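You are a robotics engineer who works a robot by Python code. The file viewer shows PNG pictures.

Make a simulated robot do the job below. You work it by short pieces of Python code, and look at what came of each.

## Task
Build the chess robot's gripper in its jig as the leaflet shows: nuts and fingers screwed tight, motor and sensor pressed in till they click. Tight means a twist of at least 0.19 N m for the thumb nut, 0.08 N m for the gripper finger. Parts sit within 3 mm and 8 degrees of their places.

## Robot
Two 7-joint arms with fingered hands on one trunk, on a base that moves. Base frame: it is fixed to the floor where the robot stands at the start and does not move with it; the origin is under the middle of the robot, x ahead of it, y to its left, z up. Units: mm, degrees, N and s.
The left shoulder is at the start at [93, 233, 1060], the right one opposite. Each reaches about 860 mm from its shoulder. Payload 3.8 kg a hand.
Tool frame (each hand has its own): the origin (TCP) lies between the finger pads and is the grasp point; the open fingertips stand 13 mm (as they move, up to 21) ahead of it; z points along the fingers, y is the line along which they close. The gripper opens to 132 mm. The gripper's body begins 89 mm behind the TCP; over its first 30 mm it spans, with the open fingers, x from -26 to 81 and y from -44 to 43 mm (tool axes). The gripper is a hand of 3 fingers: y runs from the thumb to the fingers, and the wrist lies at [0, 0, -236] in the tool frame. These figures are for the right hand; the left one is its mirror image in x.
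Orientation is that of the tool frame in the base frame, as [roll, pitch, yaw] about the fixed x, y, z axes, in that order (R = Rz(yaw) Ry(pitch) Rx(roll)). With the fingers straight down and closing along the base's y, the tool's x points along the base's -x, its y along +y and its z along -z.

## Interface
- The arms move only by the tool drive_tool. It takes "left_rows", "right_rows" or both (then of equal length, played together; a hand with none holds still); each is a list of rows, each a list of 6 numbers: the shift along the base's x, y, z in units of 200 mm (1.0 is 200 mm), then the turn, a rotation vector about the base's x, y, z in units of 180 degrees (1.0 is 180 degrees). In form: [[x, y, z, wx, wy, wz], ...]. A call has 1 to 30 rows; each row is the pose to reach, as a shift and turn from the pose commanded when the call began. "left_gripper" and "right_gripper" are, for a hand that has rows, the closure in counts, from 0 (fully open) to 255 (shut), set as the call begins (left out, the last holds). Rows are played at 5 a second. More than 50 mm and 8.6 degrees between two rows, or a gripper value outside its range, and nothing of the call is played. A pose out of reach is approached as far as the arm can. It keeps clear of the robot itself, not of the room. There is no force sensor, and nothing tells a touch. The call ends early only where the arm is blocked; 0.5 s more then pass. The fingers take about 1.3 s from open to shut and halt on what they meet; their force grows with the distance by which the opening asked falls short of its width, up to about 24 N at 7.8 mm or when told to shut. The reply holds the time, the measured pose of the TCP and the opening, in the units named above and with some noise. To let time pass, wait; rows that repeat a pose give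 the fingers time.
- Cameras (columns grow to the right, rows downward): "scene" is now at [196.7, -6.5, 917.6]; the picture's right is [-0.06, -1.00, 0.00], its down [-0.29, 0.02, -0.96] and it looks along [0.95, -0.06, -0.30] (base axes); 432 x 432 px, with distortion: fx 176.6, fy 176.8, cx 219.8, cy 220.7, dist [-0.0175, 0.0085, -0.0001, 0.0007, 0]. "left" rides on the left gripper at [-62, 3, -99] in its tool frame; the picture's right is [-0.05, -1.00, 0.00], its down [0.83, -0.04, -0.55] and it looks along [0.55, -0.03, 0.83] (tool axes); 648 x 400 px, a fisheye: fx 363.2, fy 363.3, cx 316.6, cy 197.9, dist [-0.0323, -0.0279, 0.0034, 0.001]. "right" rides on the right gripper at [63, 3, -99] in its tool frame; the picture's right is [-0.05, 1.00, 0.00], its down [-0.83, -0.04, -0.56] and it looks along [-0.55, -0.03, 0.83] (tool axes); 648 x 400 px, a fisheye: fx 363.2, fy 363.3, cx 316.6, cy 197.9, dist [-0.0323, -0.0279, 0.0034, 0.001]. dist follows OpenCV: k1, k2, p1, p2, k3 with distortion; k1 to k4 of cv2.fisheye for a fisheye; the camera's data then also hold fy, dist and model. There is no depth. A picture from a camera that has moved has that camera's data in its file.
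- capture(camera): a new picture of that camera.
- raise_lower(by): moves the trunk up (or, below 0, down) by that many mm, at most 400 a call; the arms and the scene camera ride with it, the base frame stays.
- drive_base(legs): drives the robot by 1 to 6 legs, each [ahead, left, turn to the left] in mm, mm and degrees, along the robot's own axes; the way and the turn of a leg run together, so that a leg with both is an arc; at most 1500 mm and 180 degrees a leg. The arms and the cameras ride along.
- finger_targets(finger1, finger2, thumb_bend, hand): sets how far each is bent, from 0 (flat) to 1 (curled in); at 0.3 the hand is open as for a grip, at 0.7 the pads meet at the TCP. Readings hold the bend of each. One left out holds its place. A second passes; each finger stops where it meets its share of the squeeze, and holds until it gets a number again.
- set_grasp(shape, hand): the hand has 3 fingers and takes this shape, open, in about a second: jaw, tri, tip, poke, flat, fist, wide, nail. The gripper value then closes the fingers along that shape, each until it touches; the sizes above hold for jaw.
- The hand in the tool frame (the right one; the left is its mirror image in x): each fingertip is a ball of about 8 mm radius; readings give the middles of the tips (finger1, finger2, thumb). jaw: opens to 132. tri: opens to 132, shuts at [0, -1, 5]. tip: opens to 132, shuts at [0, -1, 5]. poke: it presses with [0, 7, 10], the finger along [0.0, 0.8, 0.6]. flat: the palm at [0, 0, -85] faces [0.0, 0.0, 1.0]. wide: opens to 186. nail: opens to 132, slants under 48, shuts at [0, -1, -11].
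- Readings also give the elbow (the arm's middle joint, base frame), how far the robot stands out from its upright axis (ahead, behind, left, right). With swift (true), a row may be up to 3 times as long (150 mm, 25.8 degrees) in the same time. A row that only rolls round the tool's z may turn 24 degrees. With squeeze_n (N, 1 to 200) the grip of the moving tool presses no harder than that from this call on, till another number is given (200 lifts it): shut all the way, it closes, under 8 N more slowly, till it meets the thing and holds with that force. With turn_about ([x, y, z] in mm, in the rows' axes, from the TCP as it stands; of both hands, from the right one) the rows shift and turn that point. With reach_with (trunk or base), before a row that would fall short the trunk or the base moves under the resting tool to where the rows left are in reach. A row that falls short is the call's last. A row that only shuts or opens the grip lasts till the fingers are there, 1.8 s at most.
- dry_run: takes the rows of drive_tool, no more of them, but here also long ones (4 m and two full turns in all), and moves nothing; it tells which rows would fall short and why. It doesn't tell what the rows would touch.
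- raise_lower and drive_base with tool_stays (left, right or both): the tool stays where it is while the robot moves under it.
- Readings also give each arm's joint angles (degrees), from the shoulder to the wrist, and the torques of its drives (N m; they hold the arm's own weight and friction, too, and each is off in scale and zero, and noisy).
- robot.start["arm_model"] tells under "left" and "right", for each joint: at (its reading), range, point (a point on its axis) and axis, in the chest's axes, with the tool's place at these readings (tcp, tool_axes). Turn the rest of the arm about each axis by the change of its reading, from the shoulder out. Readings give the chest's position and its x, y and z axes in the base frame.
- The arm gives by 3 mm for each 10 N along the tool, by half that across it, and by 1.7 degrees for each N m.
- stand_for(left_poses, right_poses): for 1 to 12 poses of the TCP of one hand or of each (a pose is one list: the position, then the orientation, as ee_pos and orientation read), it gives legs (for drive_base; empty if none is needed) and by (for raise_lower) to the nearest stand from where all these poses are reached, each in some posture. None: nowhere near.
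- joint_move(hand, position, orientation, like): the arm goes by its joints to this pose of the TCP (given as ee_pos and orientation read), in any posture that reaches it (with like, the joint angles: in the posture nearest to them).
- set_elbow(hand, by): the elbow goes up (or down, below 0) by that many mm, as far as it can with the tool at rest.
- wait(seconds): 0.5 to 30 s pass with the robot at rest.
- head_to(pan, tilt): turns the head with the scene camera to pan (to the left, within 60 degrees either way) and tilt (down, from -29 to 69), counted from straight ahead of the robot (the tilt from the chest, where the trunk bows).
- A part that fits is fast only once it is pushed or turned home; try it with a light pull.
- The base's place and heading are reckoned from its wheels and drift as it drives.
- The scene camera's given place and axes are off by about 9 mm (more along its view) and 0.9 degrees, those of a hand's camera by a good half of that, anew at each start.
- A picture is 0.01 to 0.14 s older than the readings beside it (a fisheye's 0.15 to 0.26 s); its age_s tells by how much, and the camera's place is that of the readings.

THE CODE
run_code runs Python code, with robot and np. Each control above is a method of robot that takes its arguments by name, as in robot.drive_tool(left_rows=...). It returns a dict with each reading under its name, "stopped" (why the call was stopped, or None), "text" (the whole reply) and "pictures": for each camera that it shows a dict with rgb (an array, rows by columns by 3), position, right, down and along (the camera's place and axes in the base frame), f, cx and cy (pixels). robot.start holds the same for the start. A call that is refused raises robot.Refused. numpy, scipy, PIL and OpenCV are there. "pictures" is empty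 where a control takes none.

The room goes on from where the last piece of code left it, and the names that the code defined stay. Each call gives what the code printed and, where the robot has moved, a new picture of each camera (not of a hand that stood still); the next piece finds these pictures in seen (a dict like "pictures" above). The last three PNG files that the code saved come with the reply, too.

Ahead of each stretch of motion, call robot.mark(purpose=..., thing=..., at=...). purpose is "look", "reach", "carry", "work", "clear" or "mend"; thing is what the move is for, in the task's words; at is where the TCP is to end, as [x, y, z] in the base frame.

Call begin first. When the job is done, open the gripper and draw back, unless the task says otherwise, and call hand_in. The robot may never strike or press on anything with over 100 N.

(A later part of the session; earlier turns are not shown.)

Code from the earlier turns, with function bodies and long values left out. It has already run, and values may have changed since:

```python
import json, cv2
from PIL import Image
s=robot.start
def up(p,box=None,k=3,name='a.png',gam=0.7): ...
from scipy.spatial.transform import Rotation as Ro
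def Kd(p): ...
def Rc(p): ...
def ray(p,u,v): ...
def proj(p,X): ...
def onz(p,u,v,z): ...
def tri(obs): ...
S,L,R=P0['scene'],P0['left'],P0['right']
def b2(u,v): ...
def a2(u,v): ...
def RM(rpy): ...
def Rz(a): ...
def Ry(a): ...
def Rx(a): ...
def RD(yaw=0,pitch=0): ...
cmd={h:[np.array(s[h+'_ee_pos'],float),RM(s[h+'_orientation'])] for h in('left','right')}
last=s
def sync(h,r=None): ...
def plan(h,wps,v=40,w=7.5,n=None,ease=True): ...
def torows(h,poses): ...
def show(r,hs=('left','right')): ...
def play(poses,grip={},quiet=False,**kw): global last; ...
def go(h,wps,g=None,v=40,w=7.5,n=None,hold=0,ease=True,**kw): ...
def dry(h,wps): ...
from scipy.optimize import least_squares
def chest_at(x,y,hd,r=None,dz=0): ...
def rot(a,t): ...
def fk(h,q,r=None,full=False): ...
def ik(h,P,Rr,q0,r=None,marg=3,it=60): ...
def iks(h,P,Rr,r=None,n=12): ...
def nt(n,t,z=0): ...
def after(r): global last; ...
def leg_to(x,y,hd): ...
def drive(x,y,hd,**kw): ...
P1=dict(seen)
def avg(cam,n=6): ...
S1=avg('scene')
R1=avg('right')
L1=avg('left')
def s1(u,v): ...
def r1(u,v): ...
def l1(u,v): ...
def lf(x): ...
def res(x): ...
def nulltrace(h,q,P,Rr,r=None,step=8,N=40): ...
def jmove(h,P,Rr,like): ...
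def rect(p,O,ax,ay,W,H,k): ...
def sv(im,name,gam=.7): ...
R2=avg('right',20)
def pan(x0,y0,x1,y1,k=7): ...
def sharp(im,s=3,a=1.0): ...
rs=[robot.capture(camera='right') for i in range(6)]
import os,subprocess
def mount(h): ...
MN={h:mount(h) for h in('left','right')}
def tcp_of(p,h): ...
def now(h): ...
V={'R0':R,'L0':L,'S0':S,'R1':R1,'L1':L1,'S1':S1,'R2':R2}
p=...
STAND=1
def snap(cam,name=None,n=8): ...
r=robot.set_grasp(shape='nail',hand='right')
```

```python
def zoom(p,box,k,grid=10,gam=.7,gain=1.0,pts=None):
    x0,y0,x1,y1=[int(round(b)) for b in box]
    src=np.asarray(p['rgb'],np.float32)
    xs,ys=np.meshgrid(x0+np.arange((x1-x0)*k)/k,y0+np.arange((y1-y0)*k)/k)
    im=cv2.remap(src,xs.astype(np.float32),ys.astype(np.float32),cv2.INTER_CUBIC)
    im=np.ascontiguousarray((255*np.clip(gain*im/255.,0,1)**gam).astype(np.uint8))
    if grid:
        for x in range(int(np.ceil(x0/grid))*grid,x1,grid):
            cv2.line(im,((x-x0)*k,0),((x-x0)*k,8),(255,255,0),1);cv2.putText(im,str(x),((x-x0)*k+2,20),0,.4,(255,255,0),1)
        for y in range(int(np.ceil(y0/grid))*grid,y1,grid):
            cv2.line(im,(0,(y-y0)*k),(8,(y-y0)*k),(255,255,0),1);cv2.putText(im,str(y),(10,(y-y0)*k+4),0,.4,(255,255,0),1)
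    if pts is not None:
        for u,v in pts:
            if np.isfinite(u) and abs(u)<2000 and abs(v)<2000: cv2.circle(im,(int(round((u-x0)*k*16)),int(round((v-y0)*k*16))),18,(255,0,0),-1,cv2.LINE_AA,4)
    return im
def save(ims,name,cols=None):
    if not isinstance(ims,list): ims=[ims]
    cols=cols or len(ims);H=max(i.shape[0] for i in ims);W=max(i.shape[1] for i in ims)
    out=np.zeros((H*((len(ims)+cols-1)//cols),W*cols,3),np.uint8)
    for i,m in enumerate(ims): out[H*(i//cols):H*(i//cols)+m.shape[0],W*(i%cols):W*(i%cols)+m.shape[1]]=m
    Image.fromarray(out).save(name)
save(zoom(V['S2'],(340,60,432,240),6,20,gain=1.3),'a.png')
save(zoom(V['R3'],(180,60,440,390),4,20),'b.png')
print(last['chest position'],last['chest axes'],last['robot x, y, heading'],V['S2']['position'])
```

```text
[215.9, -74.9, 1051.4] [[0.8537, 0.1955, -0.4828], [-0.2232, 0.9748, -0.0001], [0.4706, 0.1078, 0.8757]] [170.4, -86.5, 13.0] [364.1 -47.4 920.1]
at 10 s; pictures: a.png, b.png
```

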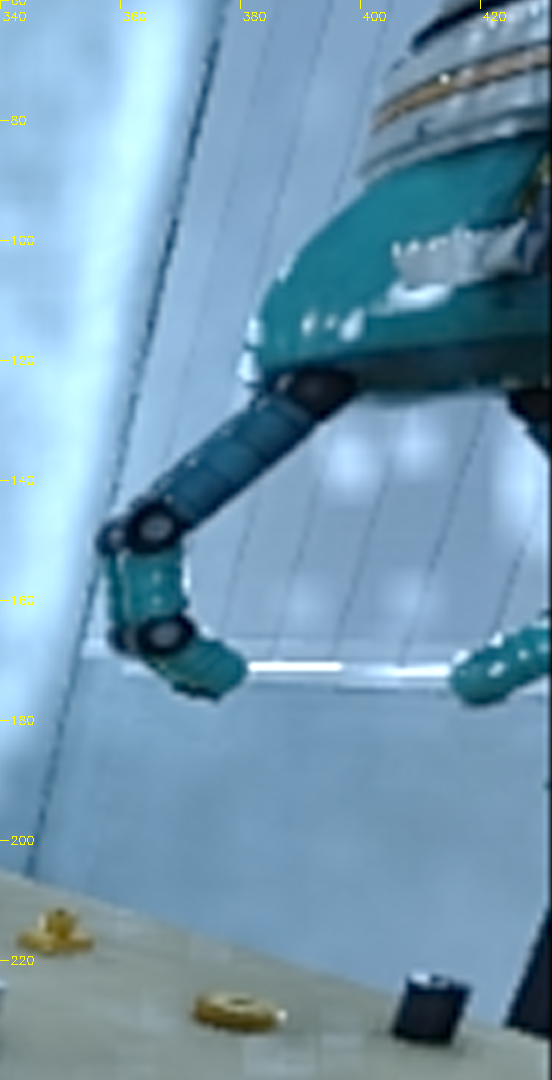

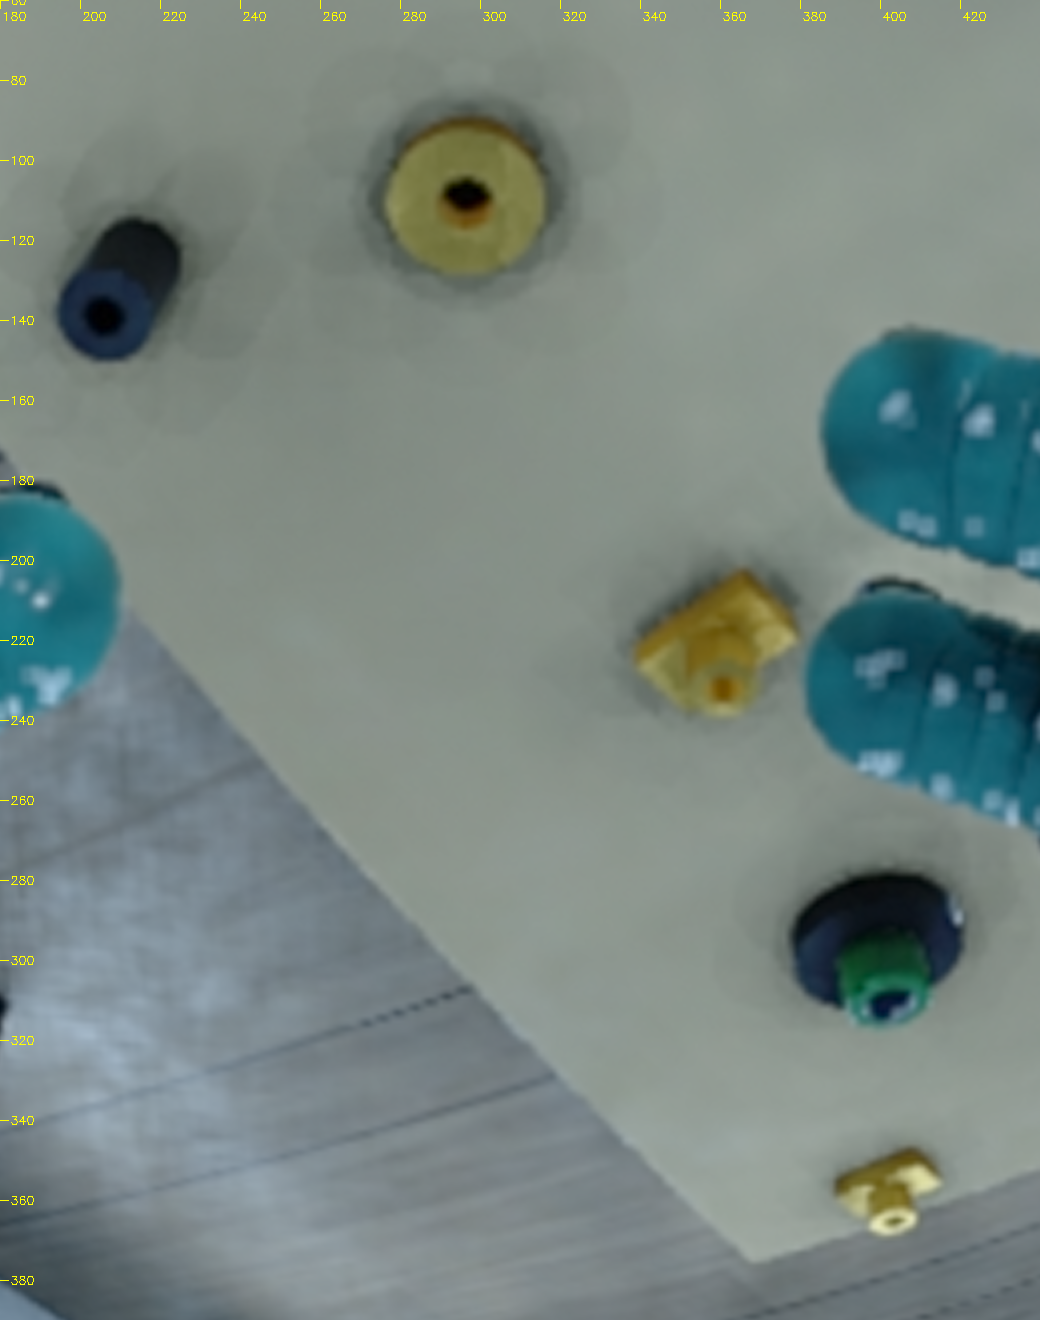

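```python
from scipy.ndimage import map_coordinates, gaussian_filter1d
CAL={c:np.zeros(6) for c in('right','left','scene')}   # mount error in camera axes: shift mm, rotvec deg
STO={0:np.zeros(3),1:np.zeros(3)}                      # stand error: dx,dy,dyaw
STP={0:np.array([0,0,0.]),1:np.array([170,-86,0.])}
def cal(p,C=None,ST=None):
    C=CAL if C is None else C; ST=STO if ST is None else ST
    c=C[p['cam']]
    if '_R' not in p:
        U,_,Vt=np.linalg.svd(Rc(p));p['_R']=U@Vt
    Rm=p['_R']; pos=np.array(p['position'])+Rm@c[:3]
    a=np.radians(c[3:]);n=np.linalg.norm(a); Rm=Rm@(rot(a/n,n) if n>1e-12 else np.eye(3))
    st=ST[p['stand']];Z=rot([0,0,1],np.radians(st[2]));o=STP[p['stand']]
    pos=Z@(pos-o)+o+[st[0],st[1],0];Rm=Z@Rm
    q={k:p[k] for k in('f','fy','cx','cy','dist','model','rgb')};q.update(position=pos,right=Rm[:,0],down=Rm[:,1],along=Rm[:,2]);return q
def samp(p,uv):
    return np.stack([map_coordinates(np.asarray(p['rgb'],float)[...,c],[uv[...,1],uv[...,0]],order=1,mode='nearest') for c in range(3)],-1)
def circ(X,r,n=36):
    a=np.arange(n)*2*np.pi/n; return np.array(X)+r*np.stack([np.cos(a),np.sin(a),0*a],1)
def fitcirc(q,X,r,w=None,fixr=False,arc=None,it=3,sign=0):
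    X=np.array(X,float);mm=np.linalg.norm(X-q['position'])/q['f'];w=w or 2.5*mm
    a=np.arange(48)*2*np.pi/48
    if arc is not None: a=np.radians(np.linspace(arc[0],arc[1],36))
    D=np.stack([np.cos(a),np.sin(a),0*a],1)
    for i in range(it):
        t=np.linspace(-w,w,41); P=X+D[:,None,:]*(r+t)[None,:,None]
        I=np.sqrt(np.maximum(samp(q,proj(q,P.reshape(-1,3)).reshape(len(a),41,2)),0))
        g=gaussian_filter1d(I,max(.6,0.5*mm/(t[1]-t[0])),axis=1,order=1,mode='nearest')
        G=np.linalg.norm(g,axis=2) if sign==0 else np.maximum(sign*g.sum(2),0)
        G=G*np.exp(-0.5*(t/w)**2)[None]
        k=G.argmax(1); st=G.max(1); wt=np.sqrt(np.minimum(st/np.percentile(st,60),1))*((k>0)&(k<40))
        E=X[:2]+D[:,:2]*(r+t[k])[:,None]
        f=lambda x:wt*(np.linalg.norm(E-x[:2],axis=1)-(r if fixr else x[2]))
        o=least_squares(f,[X[0],X[1],r],loss='cauchy',f_scale=.3*mm);X[:2]=o.x[:2]
        if not fixr:r=o.x[2]
        w=max(w*.75,1.5*mm)
    return X,r,np.median(np.abs(o.fun))
def patch(q,X,half,k=None,marks=(),gam=.7,gain=1.,yaw=0):
    k=k or 150/half; ex=Rz(yaw).apply([1,0,0]);ey=Rz(yaw).apply([0,1,0]);X=np.array(X,float)
    im=rect(q,X+half*ex+half*ey,-ey,-ex,2*half,2*half,k)
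    im=np.ascontiguousarray((255*np.clip(gain*im/255.,0,1)**gam).astype(np.uint8))
    for m in marks:
        for P in np.atleast_2d(m):
            if abs(P[2]-X[2])>1e-6: P=q['position']+(P-q['position'])*(X[2]-q['position'][2])/(P[2]-q['position'][2])
            u=(half-(P-X)@ey)*k-.5;v=(half-(P-X)@ex)*k-.5
            cv2.circle(im,(int(u*16),int(v*16)),16,(255,0,0),-1,cv2.LINE_AA,4)
    return im
def lab(im,t): cv2.putText(im,t,(3,14),0,.45,(255,255,0),1,cv2.LINE_AA);return im
# fingertip balls as predicted
def tipsW(p,h,tips):
    P,Rr=tcp_of(p,h);return P+Rr.apply(np.array(tips,float))
def ballpts(q,X,r=8,n=24):
    d=X-q['position'];d/=np.linalg.norm(d);a=np.cross(d,[0,0,1.]);a/=np.linalg.norm(a);b=np.cross(d,a);t=np.arange(n)*2*np.pi/n
    return proj(q,X+r*(np.outer(np.cos(t),a)+np.outer(np.sin(t),b)))
p=V['R3'];pts=np.vstack([ballpts(p,X) for X in tipsW(p,'right',last['right_fingertips'])])
save(zoom(p,(100,110,500,300),3,20,pts=pts),'a.png')
p=V['R1'];pts=np.vstack([ballpts(p,X) for X in tipsW(p,'right',[[12,74.2,5],[-12,74.2,5],[0,-75.1,4]])])
p2=V['L1'];pts2=np.vstack([ballpts(p2,X) for X in tipsW(p2,'left',[[12,74.2,5],[-12,74.2,5],[0,-75.1,4]])])
save([zoom(p,(50,110,160,260),4,20,pts=pts),zoom(p,(450,110,560,260),4,20,pts=pts),zoom(p2,(50,110,160,260),4,20,pts=pts2),zoom(p2,(470,110,580,260),4,20,pts=pts2)],'b.png')
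```

```text
at 10 s; pictures: a.png, b.png
```

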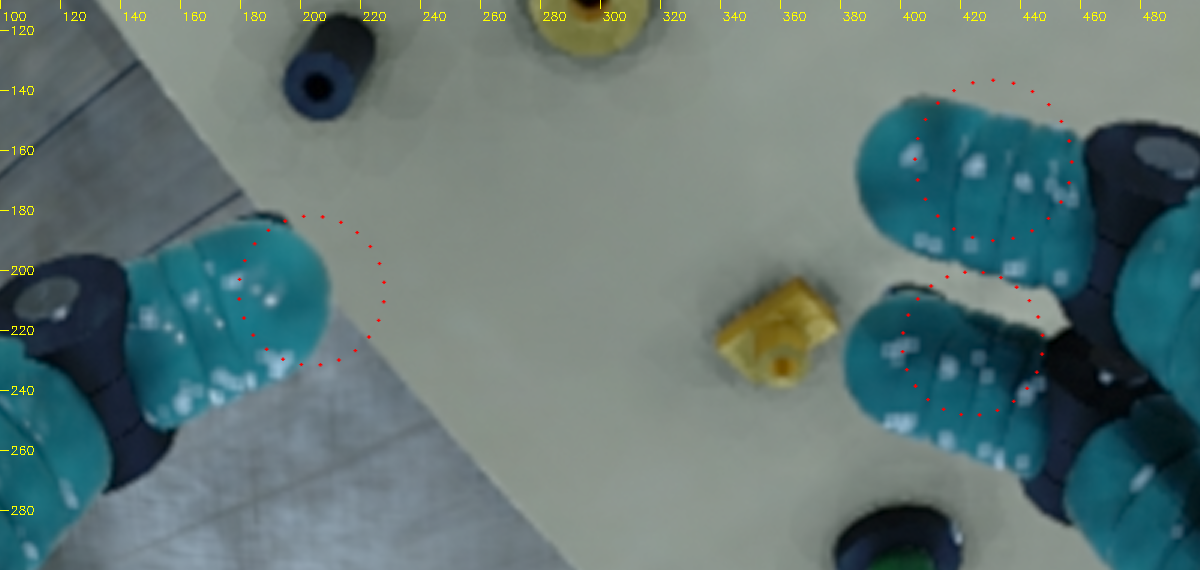

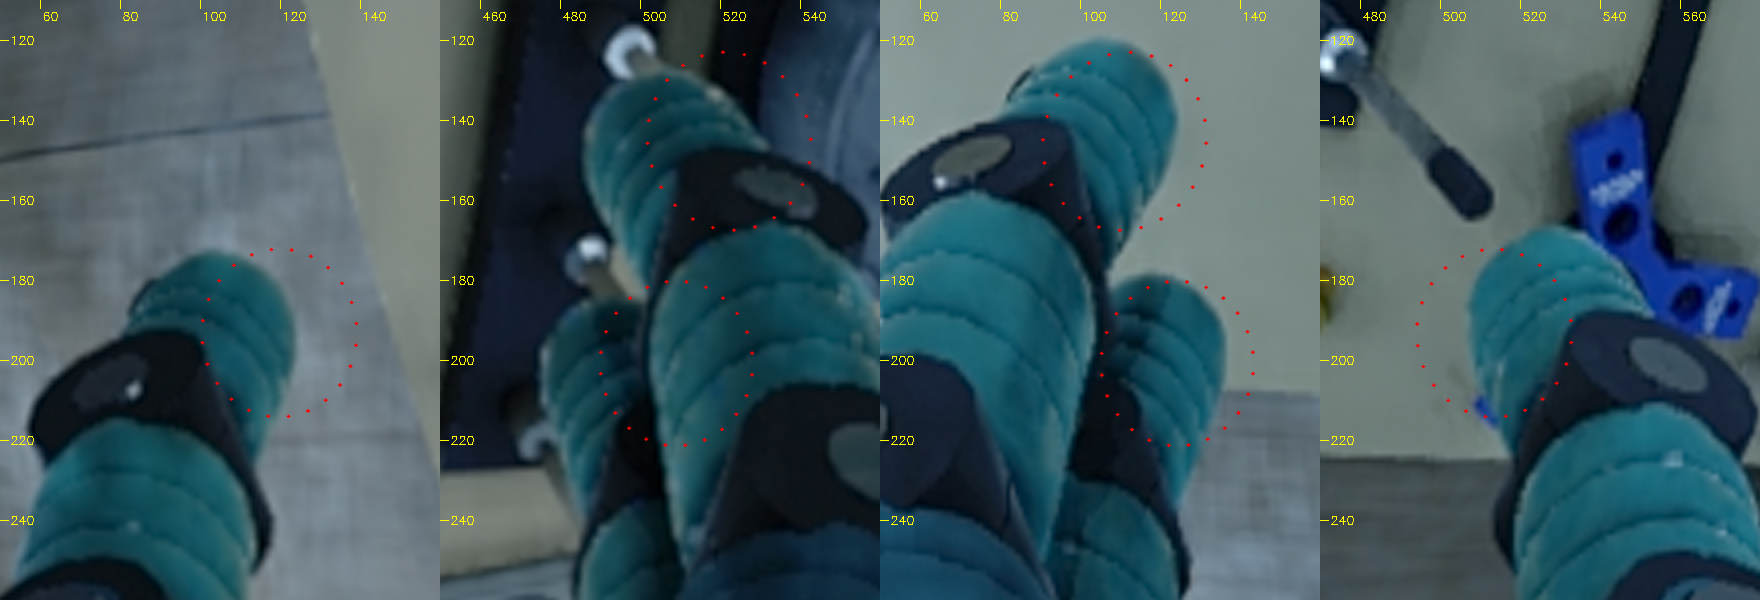

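```python
def edgepts(p,c,r,a0,a1,n=14,w=4):
    a=np.radians(np.linspace(a0,a1,n));D=np.stack([np.cos(a),-np.sin(a)],1);t=np.linspace(-w,w,65)
    uv=np.array(c)+D[:,None]*(r+t)[None,:,None];I=np.sqrt(np.maximum(samp(p,uv),0))
    G=np.linalg.norm(gaussian_filter1d(I,4,axis=1,order=1,mode='nearest'),axis=2);k=G.argmax(1)
    return (np.array(c)+D*(r+t[k])[:,None])[(k>0)&(k<64)]
BALL=[]  # view, tip in tool frame, edge pixels
def addball(v,tip,c,r,a0,a1):
    e=edgepts(V[v],c,r,a0,a1);BALL.append((v,np.array(tip,float),e));return e
e=[addball('R3',[0,-36.2,-7],(185,208),25,-70,50),addball('R3',[11.6,35,-6.7],(411,169),26,120,250),addball('R3',[-11.6,35,-6.7],(405,231),24,130,250)]
z1=zoom(V['R3'],(140,120,460,290),4,20,pts=np.vstack(e))
e=[addball('R1',[0,-75.2,4],(103,194),21,-10,120),addball('R1',[12,74.2,5.1],(507,150),21,125,210),addball('R1',[-12,74.2,5.1],(495,204),21,115,200)]
e+=[addball('R0',[0,-75.2,4],(103,194),21,-10,120),addball('R0',[12,74.2,5.1],(507,150),21,70,210),addball('R0',[-12,74.2,5.1],(495,204),21,90,200)]
e2=[addball('L1',[0,-75.2,4],(528,187),21,70,180),addball('L1',[-12,74.2,5.1],(104,141),21,-30,120),addball('L1',[12,74.2,5.1],(116,199),21,-20,90)]
e2+=[addball('L0',[0,-75.2,4],(528,187),21,70,180),addball('L0',[-12,74.2,5.1],(104,141),21,-30,120),addball('L0',[12,74.2,5.1],(116,199),21,-20,90)]
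save(z1,'a.png');pts=np.vstack(e);pts2=np.vstack(e2);p=V['R1'];p2=V['L1']
save([zoom(p,(50,110,160,260),4,20,pts=pts),zoom(p,(450,110,560,260),4,20,pts=pts),zoom(p2,(50,110,160,260),4,20,pts=pts2),zoom(p2,(470,110,580,260),4,20,pts=pts2)],'b.png')
F={'washer':([787,-351,787],12.5),'sp1':([780,-410,800],7.5),'sl2':([881,-334,797],5.5),'sensor':([973,-318,802],8),'sl3':([1098,-330,797],5.5),'sl1':([511,-101,797],5.5),
'nutR':([624,-394,795],13),'nutN':([447,174,795],13),'nutF':([828,270,795],13),'pin':([565,270,795],13),'gear':([680,256,793],8),'sp2':([749,-90,800],7.5),'motor':([535,-331,828],13),'covC':([552,-216,805],4)}
def vis(q,X,m=6):
    u,v=proj(q,X)[0];H,W=q['rgb'].shape[:2];return m<u<W-m and m<v<H-m and (X-q['position'])@q['along']>0
ims=[]
for n,(X,r) in F.items():
    for v in('R0','R1','R2','R3','L0','L1'):
        q=cal(V[v]);X=np.array(X,float)
        if vis(q,X): ims.append(lab(patch(q,X,30,3),n+' '+v))
save(ims,'c.png',9)
```

```text
at 10 s; pictures: a.png, b.png, c.png
```

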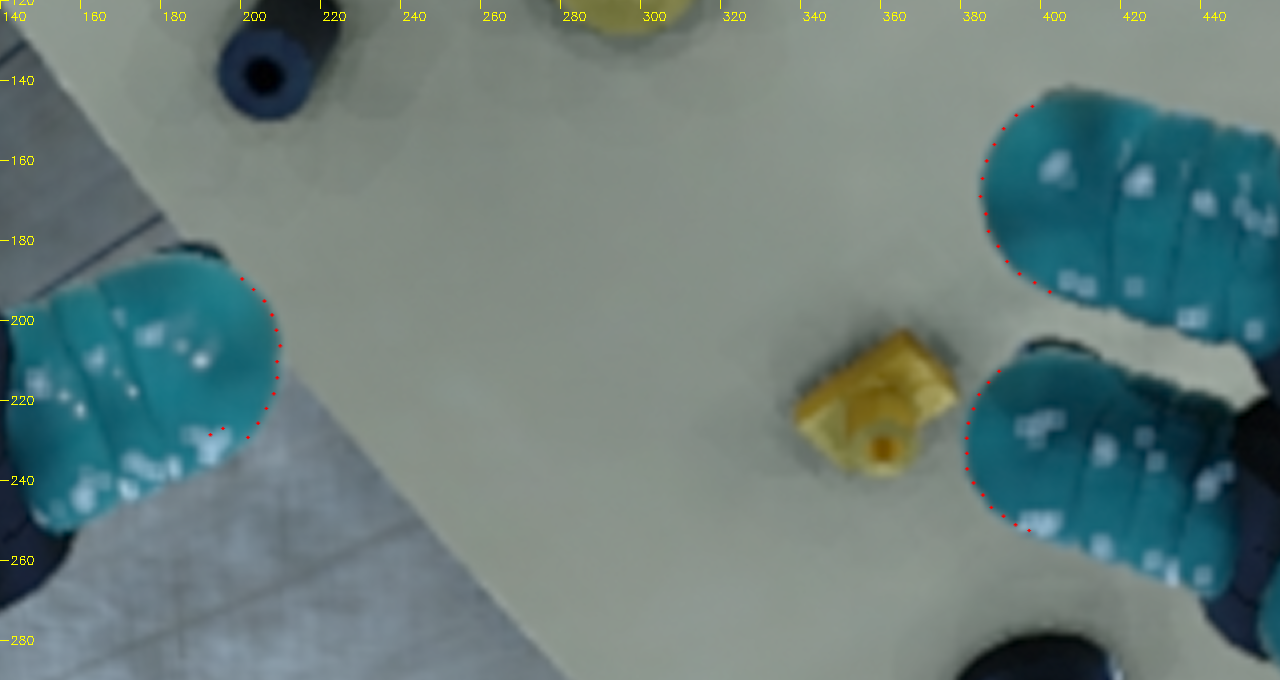

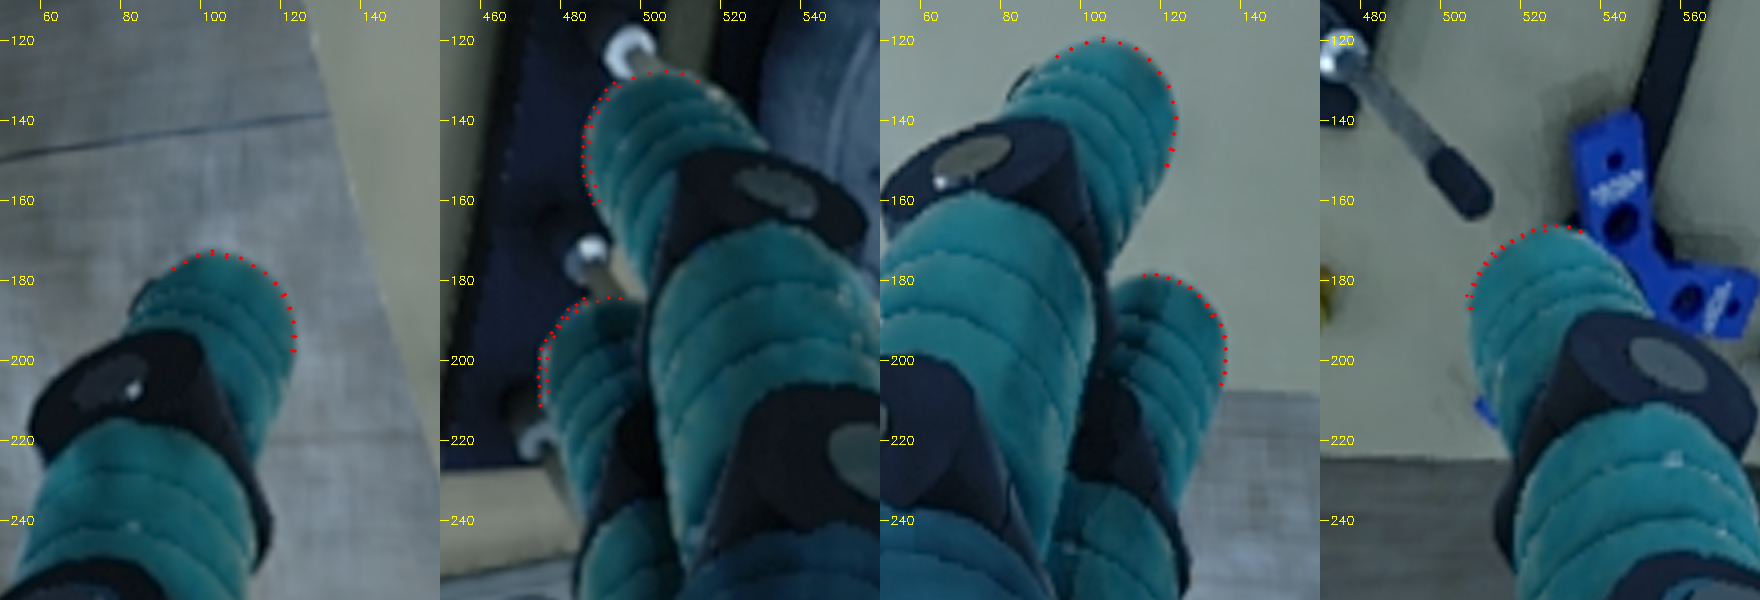

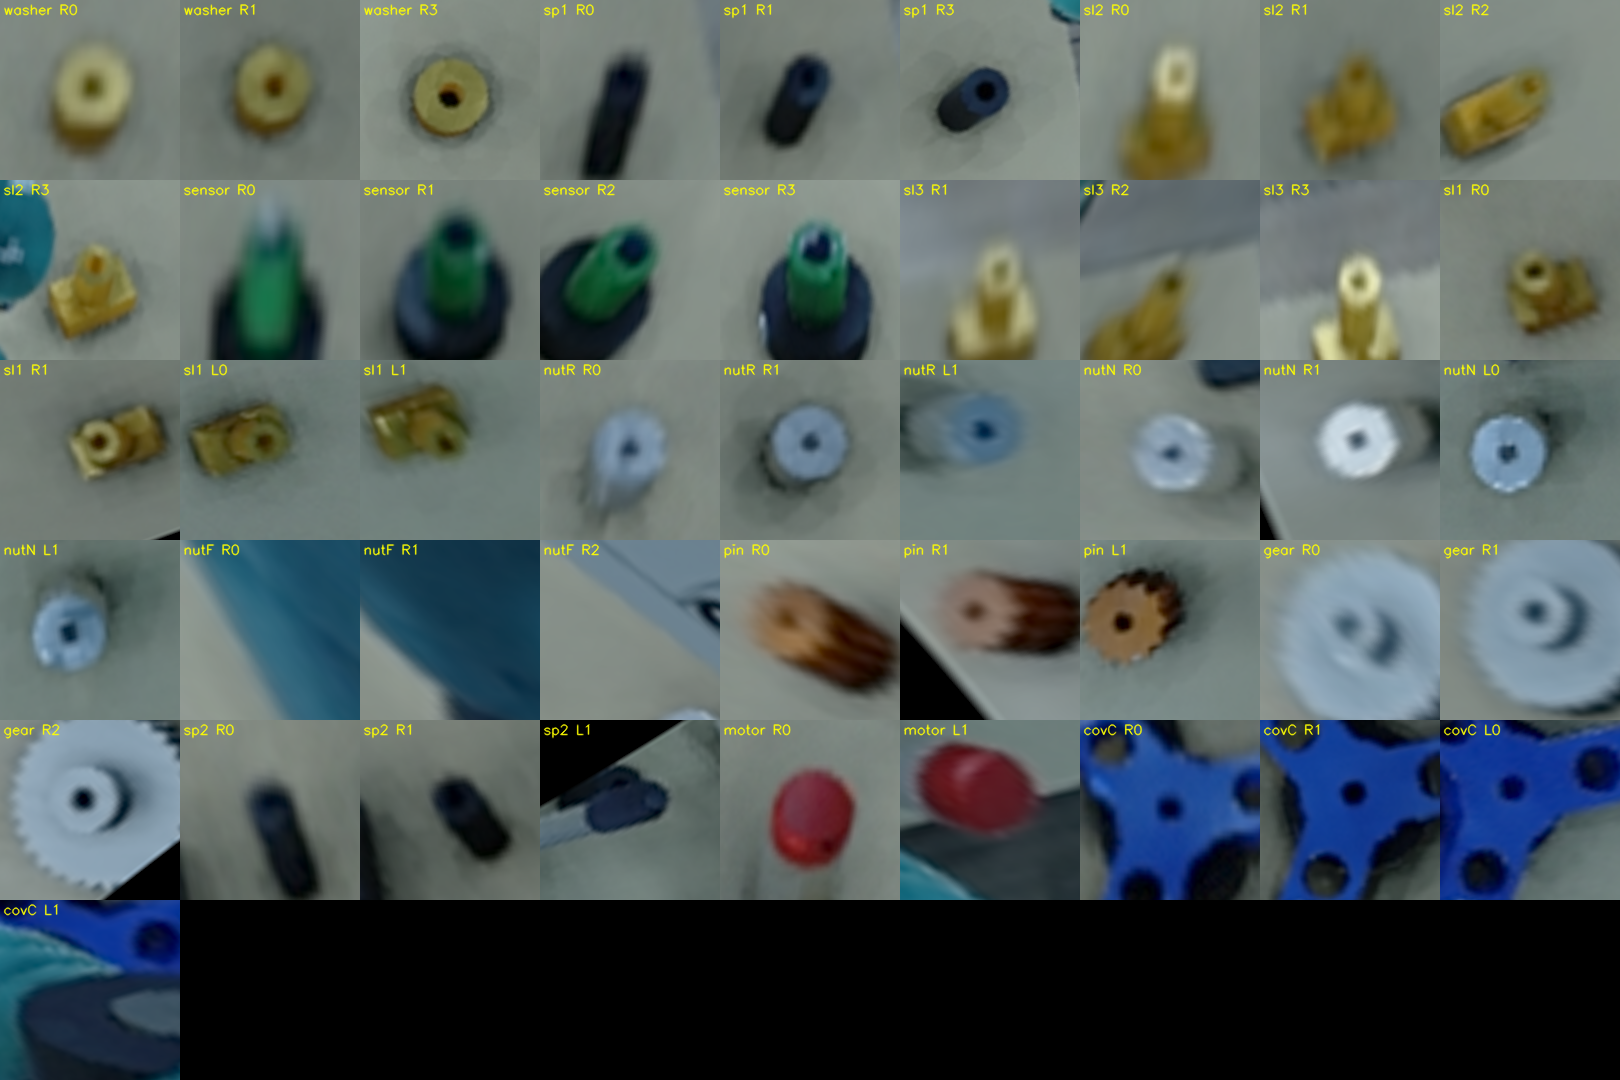

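```python
TILES=[(n,v,cal(V[v]),np.array(X,float),30,3,0) for n,(X,r) in F.items() for v in('R0','R1','R2','R3','L0','L1') if vis(cal(V[v]),np.array(X,float))];TC=9
OBS={}
def tilept(U,Vv):
    half,k=TILES[0][4:6];T=int(2*half*k);n,v,q,X,half,k,yaw=TILES[int(Vv//T)*TC+int(U//T)]
    return n,v,q,X+Rz(yaw).apply([half-((Vv%T)+.5)/k,half-((U%T)+.5)/k,0])
def pick(lst,wt=1):
    for U,Vv in lst:
        n,v,q,P=tilept(U,Vv);OBS[(n,v)]=(proj(q,P)[0],wt)
pick([(92,88),(273,85),(451.5,95),(627,75),(808,76),(986,91),(1177,73),(1358,72),(1528,86),(96,264),(459,232),(634,246),(817,246),(999,271),(1172,282),(1359,281),(1534,271),(100,441),(264,440),(446,442),(630,448),(810,442),(984,430),(1172,453),(1358,440),(1508,453),(69,633),(790,618),(974,611),(1123,622),(1347,624),(1535,611),(84,799),(269,805),(452,799),(1169,808),(1354,793),(1512,788)])
W={n:np.array(X,float) for n,(X,r) in F.items()}
def campix(p,uv):
    q=dict(p);q.update(position=np.zeros(3),right=[1,0,0],down=[0,1,0],along=[0,0,1]);return np.array([ray(q,u,v)[1] for u,v in uv])
RB=[8.2]
def BA(views=None,verbose=True,ballw=0.35,free=('right','left','scene')):
    obs={k:v for k,v in OBS.items() if views is None or k[1] in views}
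    names=sorted({n for n,v in obs if sum(1 for m,w in obs if m==n)>1});obs={k:v for k,v in obs.items() if k[0] in names}
    stands=[k for k in STO if k!=1]; vs=sorted({v for n,v in obs})
    byv={v:([names.index(n) for n,w in obs if w==v],np.array([obs[(n,w)][0] for n,w in obs if w==v]),np.array([obs[(n,w)][1] for n,w in obs if w==v])) for v in vs}
    br=[(V[v]['cam'],tip,campix(V[v],e)) for v,tip,e in BALL]
    cams=['right','left','scene']
    def unpack(x):
        C={c:x[6*i:6*i+6] for i,c in enumerate(cams)};ST={1:np.zeros(3)};ST.update({k:x[19+3*i:22+3*i] for i,k in enumerate(stands)})
        return C,ST,x[18],x[19+3*len(stands):].reshape(-1,3)
    def f(x,rep=False):
        C,ST,rb,X=unpack(x);e=[]
        for v in vs:
            i,uv,w=byv[v];d=(proj(cal(V[v],C,ST),X[i])-uv);e.append((d*w[:,None]).ravel())
            if rep: print(v,'rms %.2f'%np.sqrt((d**2).mean()),[(names[j],dd.round(1)) for j,dd in zip(i,d) if np.abs(dd).max()>1.0])
        eb=[]
        for h,tip,rr in br:
            c=Ro.from_rotvec(np.radians(C[h][3:])).inv().apply(MN[h][1].T@(tip-MN[h][0])-C[h][:3])
            eb.append(np.linalg.norm(np.cross(rr,c),axis=1)-rb)
        if rep: print('balls',np.array([np.median(b) for b in eb]),rb)
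        e+= [b*3*ballw for b in eb]
        for c in cams: e.append(C[c]/np.r_[[8]*3,[1.]*3]*.5)
        for k in stands: e.append(ST[k]/np.array([10,10,1])*.5)
        return np.concatenate(e)
    x0=np.r_[np.concatenate([CAL[c] for c in cams]),RB[0],np.concatenate([STO[k] for k in stands]),np.concatenate([W[n] for n in names])]
    o=least_squares(f,x0,loss='soft_l1',f_scale=.7)
    C,ST,RB[0],X=unpack(o.x);CAL.update(C);STO.update(ST);W.update(dict(zip(names,X)))
    sd=np.sqrt(np.diag(np.linalg.pinv(o.jac.T@o.jac)))*.5
    if verbose:
        f(o.x,True)
        for i,c in enumerate(cams):print(c,CAL[c],'sd',sd[6*i:6*i+6])
        print(STO)
        for i,n in enumerate(names):print(n,W[n],sd[19+3*len(stands)+3*i:][:3])
BA()
```

```text
L0 rms 0.54 []
L1 rms 0.64 [('nutN', array([ 1.4, -0.1]))]
R0 rms 0.25 []
R1 rms 0.29 []
R2 rms 0.27 []
R3 rms 0.17 []
balls [ 0.4  -0.25 -0.23 -0.16  0.37  0.35 -0.12 -0.28 -0.05 -0.05 -0.07  0.08
  0.14 -0.04  0.  ] 7.890757469606982
right [ 6.18 -0.61 -0.09  0.25  0.22 -0.42] sd [0.19 0.19 0.26 0.08 0.06 0.05]
left [-1.84 -0.04  7.95 -0.35  0.16  0.54] sd [0.42 0.42 0.24 0.2  0.14 0.07]
scene [-0. -0. -0.  0.  0.  0.] sd [8. 8. 8. 1. 1. 1.]
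{0: array([ 2.59, -3.1 ,  0.  ]), 1: array([0., 0., 0.])}
covC [ 553.53 -211.38  803.68] [0.65 0.53 1.23]
gear [678.38 262.49 790.75] [0.85 1.84 1.73]
nutN [443.39 177.54 793.08] [0.77 1.29 1.35]
nutR [ 622.49 -386.64  798.36] [0.94 0.81 1.87]
pin [564.21 280.99 793.62] [0.81 1.4  1.58]
sensor [ 978.87 -312.01  802.62] [1.39 0.5  1.12]
sl1 [508.96 -99.21 797.76] [0.6  0.7  1.22]
sl2 [ 882.41 -328.35  796.98] [1.02 0.42 1.12]
sl3 [1093.39 -323.61  795.92] [2.08 0.7  1.33]
sp1 [ 779.57 -400.44  802.96] [0.62 0.68 1.51]
sp2 [746.88 -84.23 799.94] [2.19 1.38 2.67]
washer [ 785.78 -344.76  786.62] [0.69 0.41 1.71]
at 10 s; pictures: none, as the robot has not moved
```

```python
def G(op): return int(round(np.clip(255*(1-op/131.8),0,255)))
def shape(h,sh):
    r=robot.set_grasp(shape=sh,hand=h);after(r);return r
shape('right','tri')
go('right',[([786,-345,822],RD(13,0))],g=G(42),v=25,hold=1)
snap('right');snap('scene')
q=cal(V['R4']);print(last['right_bend'])
pts=np.vstack([ballpts(q,X) for X in tipsW(V['R4'],'right',last['right_fingertips'])]+[proj(q,circ(W['washer'],12.5)),proj(q,circ(W['sp1'],7.5))])
save(zoom(q,(100,60,480,300),4,20,pts=pts),'a.png');save(zoom(V['S3'],(330,100,432,240),6,20,gain=1.3),'b.png')
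```

```text
t 12.4 stopped None
  right [786.9, -344.5, 822.4] [179.9, 0.0, -166.9] open 43.7 q [97.3, 86.2, -68.9, 91.0, 96.2, -84.7, -61.8] err [0.9 0.5 0.4]
R4 tcp [ 786.38 -344.79  821.1 ] err [ 0.38  0.21 -0.9 ] rot err [0.04 0.2  0.07] tips [[12.2, 27.1, 4.2], [-12.5, 27.1, 4.7], [0.1, -33.1, 3.6]] 43.7
S3
[0.59, 0.59, 0.55]
at 12 s; pictures: scene, right, a.png, b.png
```

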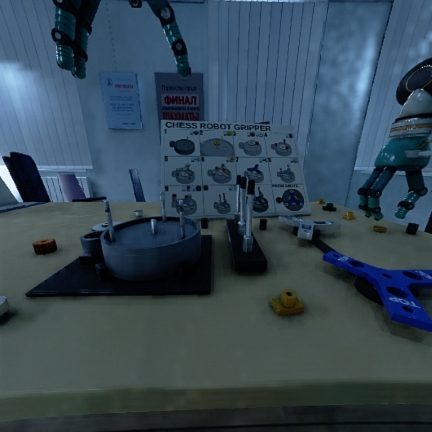

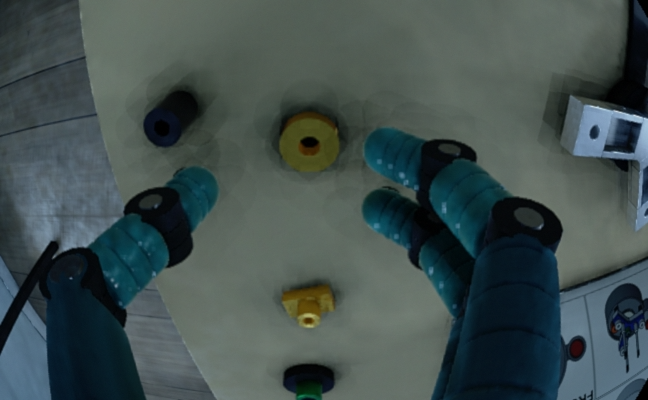

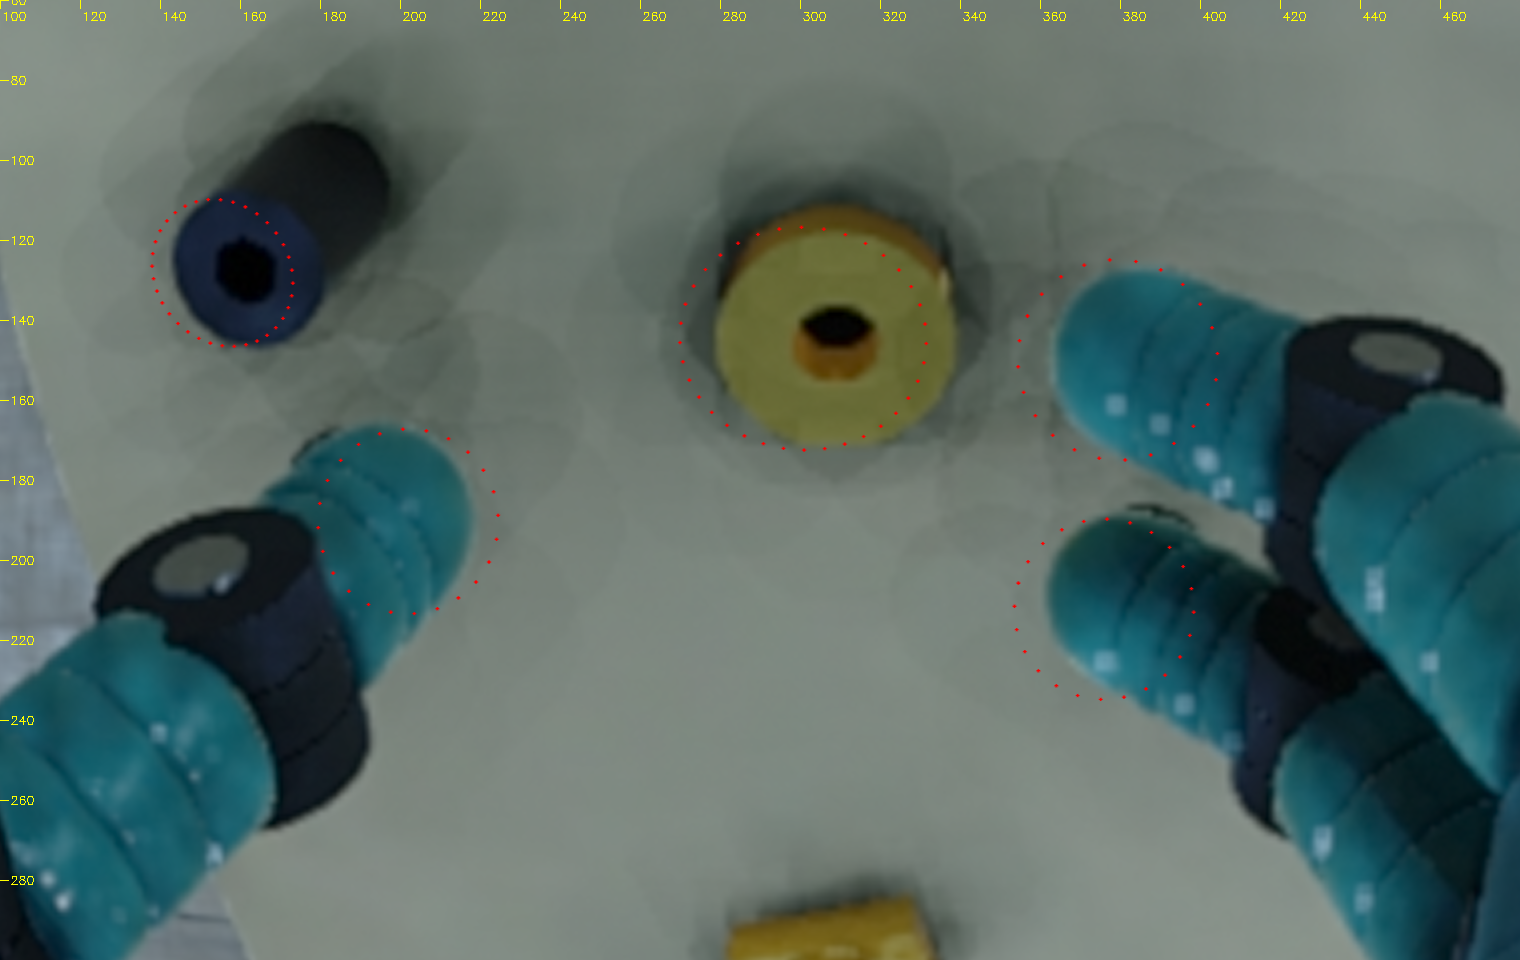

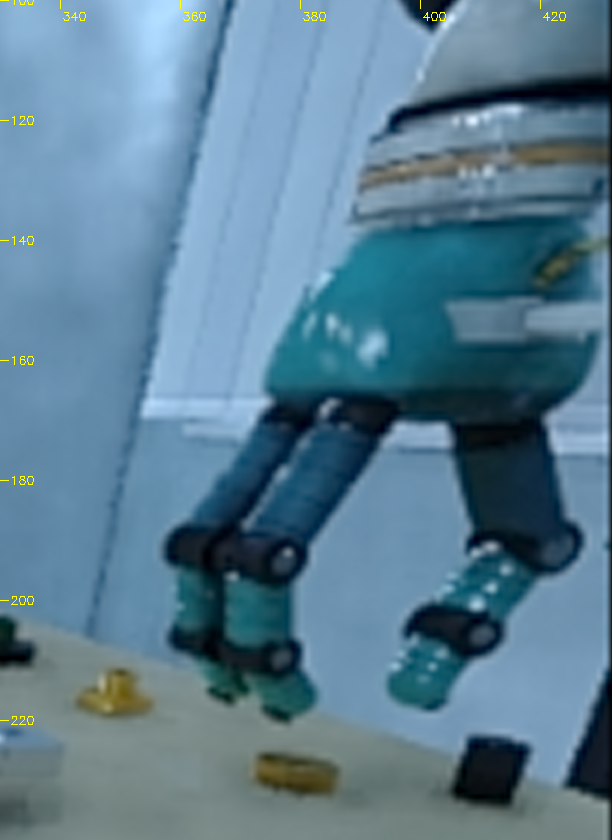

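```python
def tipshow(p,h='right',box=(100,60,480,300),extra=[],k=2):
    q=cal(p);pts=np.vstack([ballpts(q,X) for X in tipsW(p,h,last[h+'_fingertips'])]+[proj(q,e) for e in extra])
    return zoom(q,box,k,20,pts=pts)
ex=[circ(W['washer'],12.5),circ(W['sp1'],7.5)]
p=snap('right','R4');a=tipshow(p,extra=ex);print(p['age_s'])
r=robot.wait(seconds=0.5);after(r);show(r,['right'])
p=snap('right','R4');b=tipshow(p,extra=ex);print(p['age_s'])
save([a,b],'a.png')
```

```text
R4 tcp [ 786.38 -344.79  821.1 ] err [ 0.38  0.21 -0.9 ] rot err [0.04 0.2  0.07] tips [[12.2, 27.1, 4.2], [-12.5, 27.1, 4.7], [0.1, -33.1, 3.6]] 43.7
0.215
t 12.9 stopped None
  right [786.9, -344.5, 822.5] [179.9, 0.0, -167.0] open 41.4 q [97.3, 86.2, -68.9, 91.0, 96.2, -84.7, -61.8] err [0.9 0.5 0.5]
R4 tcp [ 786.32 -344.85  821.22] err [ 0.32  0.15 -0.78] rot err [0.04 0.18 0.03] tips [[11.5, 27.8, 5.4], [-12.6, 27.9, 4.9], [0.1, -29.1, 4.5]] 41.4
0.222
at 13 s; pictures: scene, a.png
```

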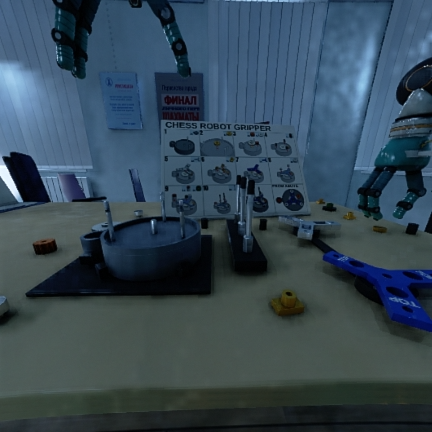

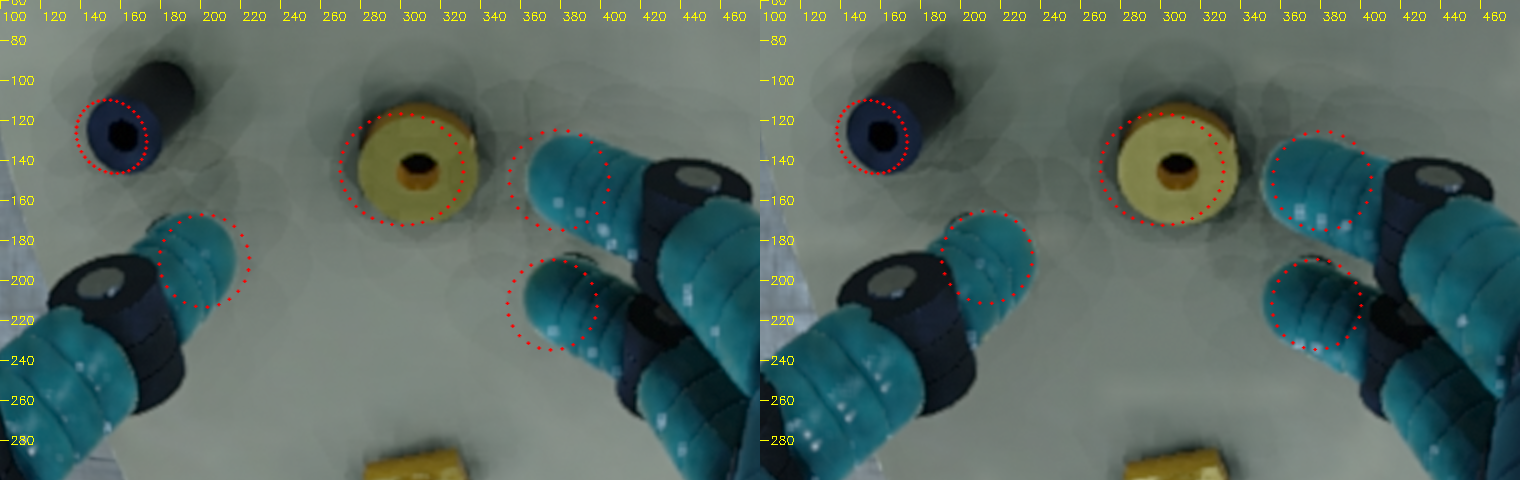

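```python
snap('left','L2');snap('scene','S3')
def tiles(items,half=20,k=5,cols=8,name='a.png',marks=None,gain=1.,yaw=0,gam=.7):
    global TILES,TC
    TILES=[];ims=[];TC=cols
    for n,v in items:
        q=cal(V[v]);X=np.array(W[n],float)
        if not vis(q,X): continue
        TILES.append((n,v,q,X.copy(),half,k,yaw));ims.append(lab(patch(q,X,half,k,marks=[X] if marks is None else marks(n,v),gain=gain,yaw=yaw,gam=gam),n+' '+v))
    save(ims,name,cols)
print(onz(cal(V['R4']),594,132,805),onz(cal(V['R1']),*r1(528,610),805),onz(cal(V['R1']),*r1(728,698),805),onz(cal(V['R1']),*r1(746,499),805))
W['gA']=onz(cal(V['R1']),*r1(528,610),805);W['gB']=onz(cal(V['R1']),*r1(728,698),805);W['gC']=onz(cal(V['R1']),*r1(746,499),805)
tiles([(n,v) for n in('nutN','pin','sl1','nutR') for v in('L1','L2')]+[(n,'R4') for n in('washer','sp1','sl2')]+[(n,v) for n in('gA','gB','gC') for v in('R0','R1','R3','R4','L1','L2')])
```

```text
L2 tcp [ 617.72  121.54 1049.63] err [-0.48  0.04  0.53] rot err [-0.09  0.   -0.04] tips [[-12.0, 74.1, 4.3], [11.7, 73.9, 5.7], [-0.3, -74.9, 3.8]] 131.9
S3
[ 741.54 -222.64  805.  ] [ 741.16 -227.12  805.  ] [ 769.8  -137.64  805.  ] [ 678.35 -157.21  805.  ]
at 13 s; pictures: a.png
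```

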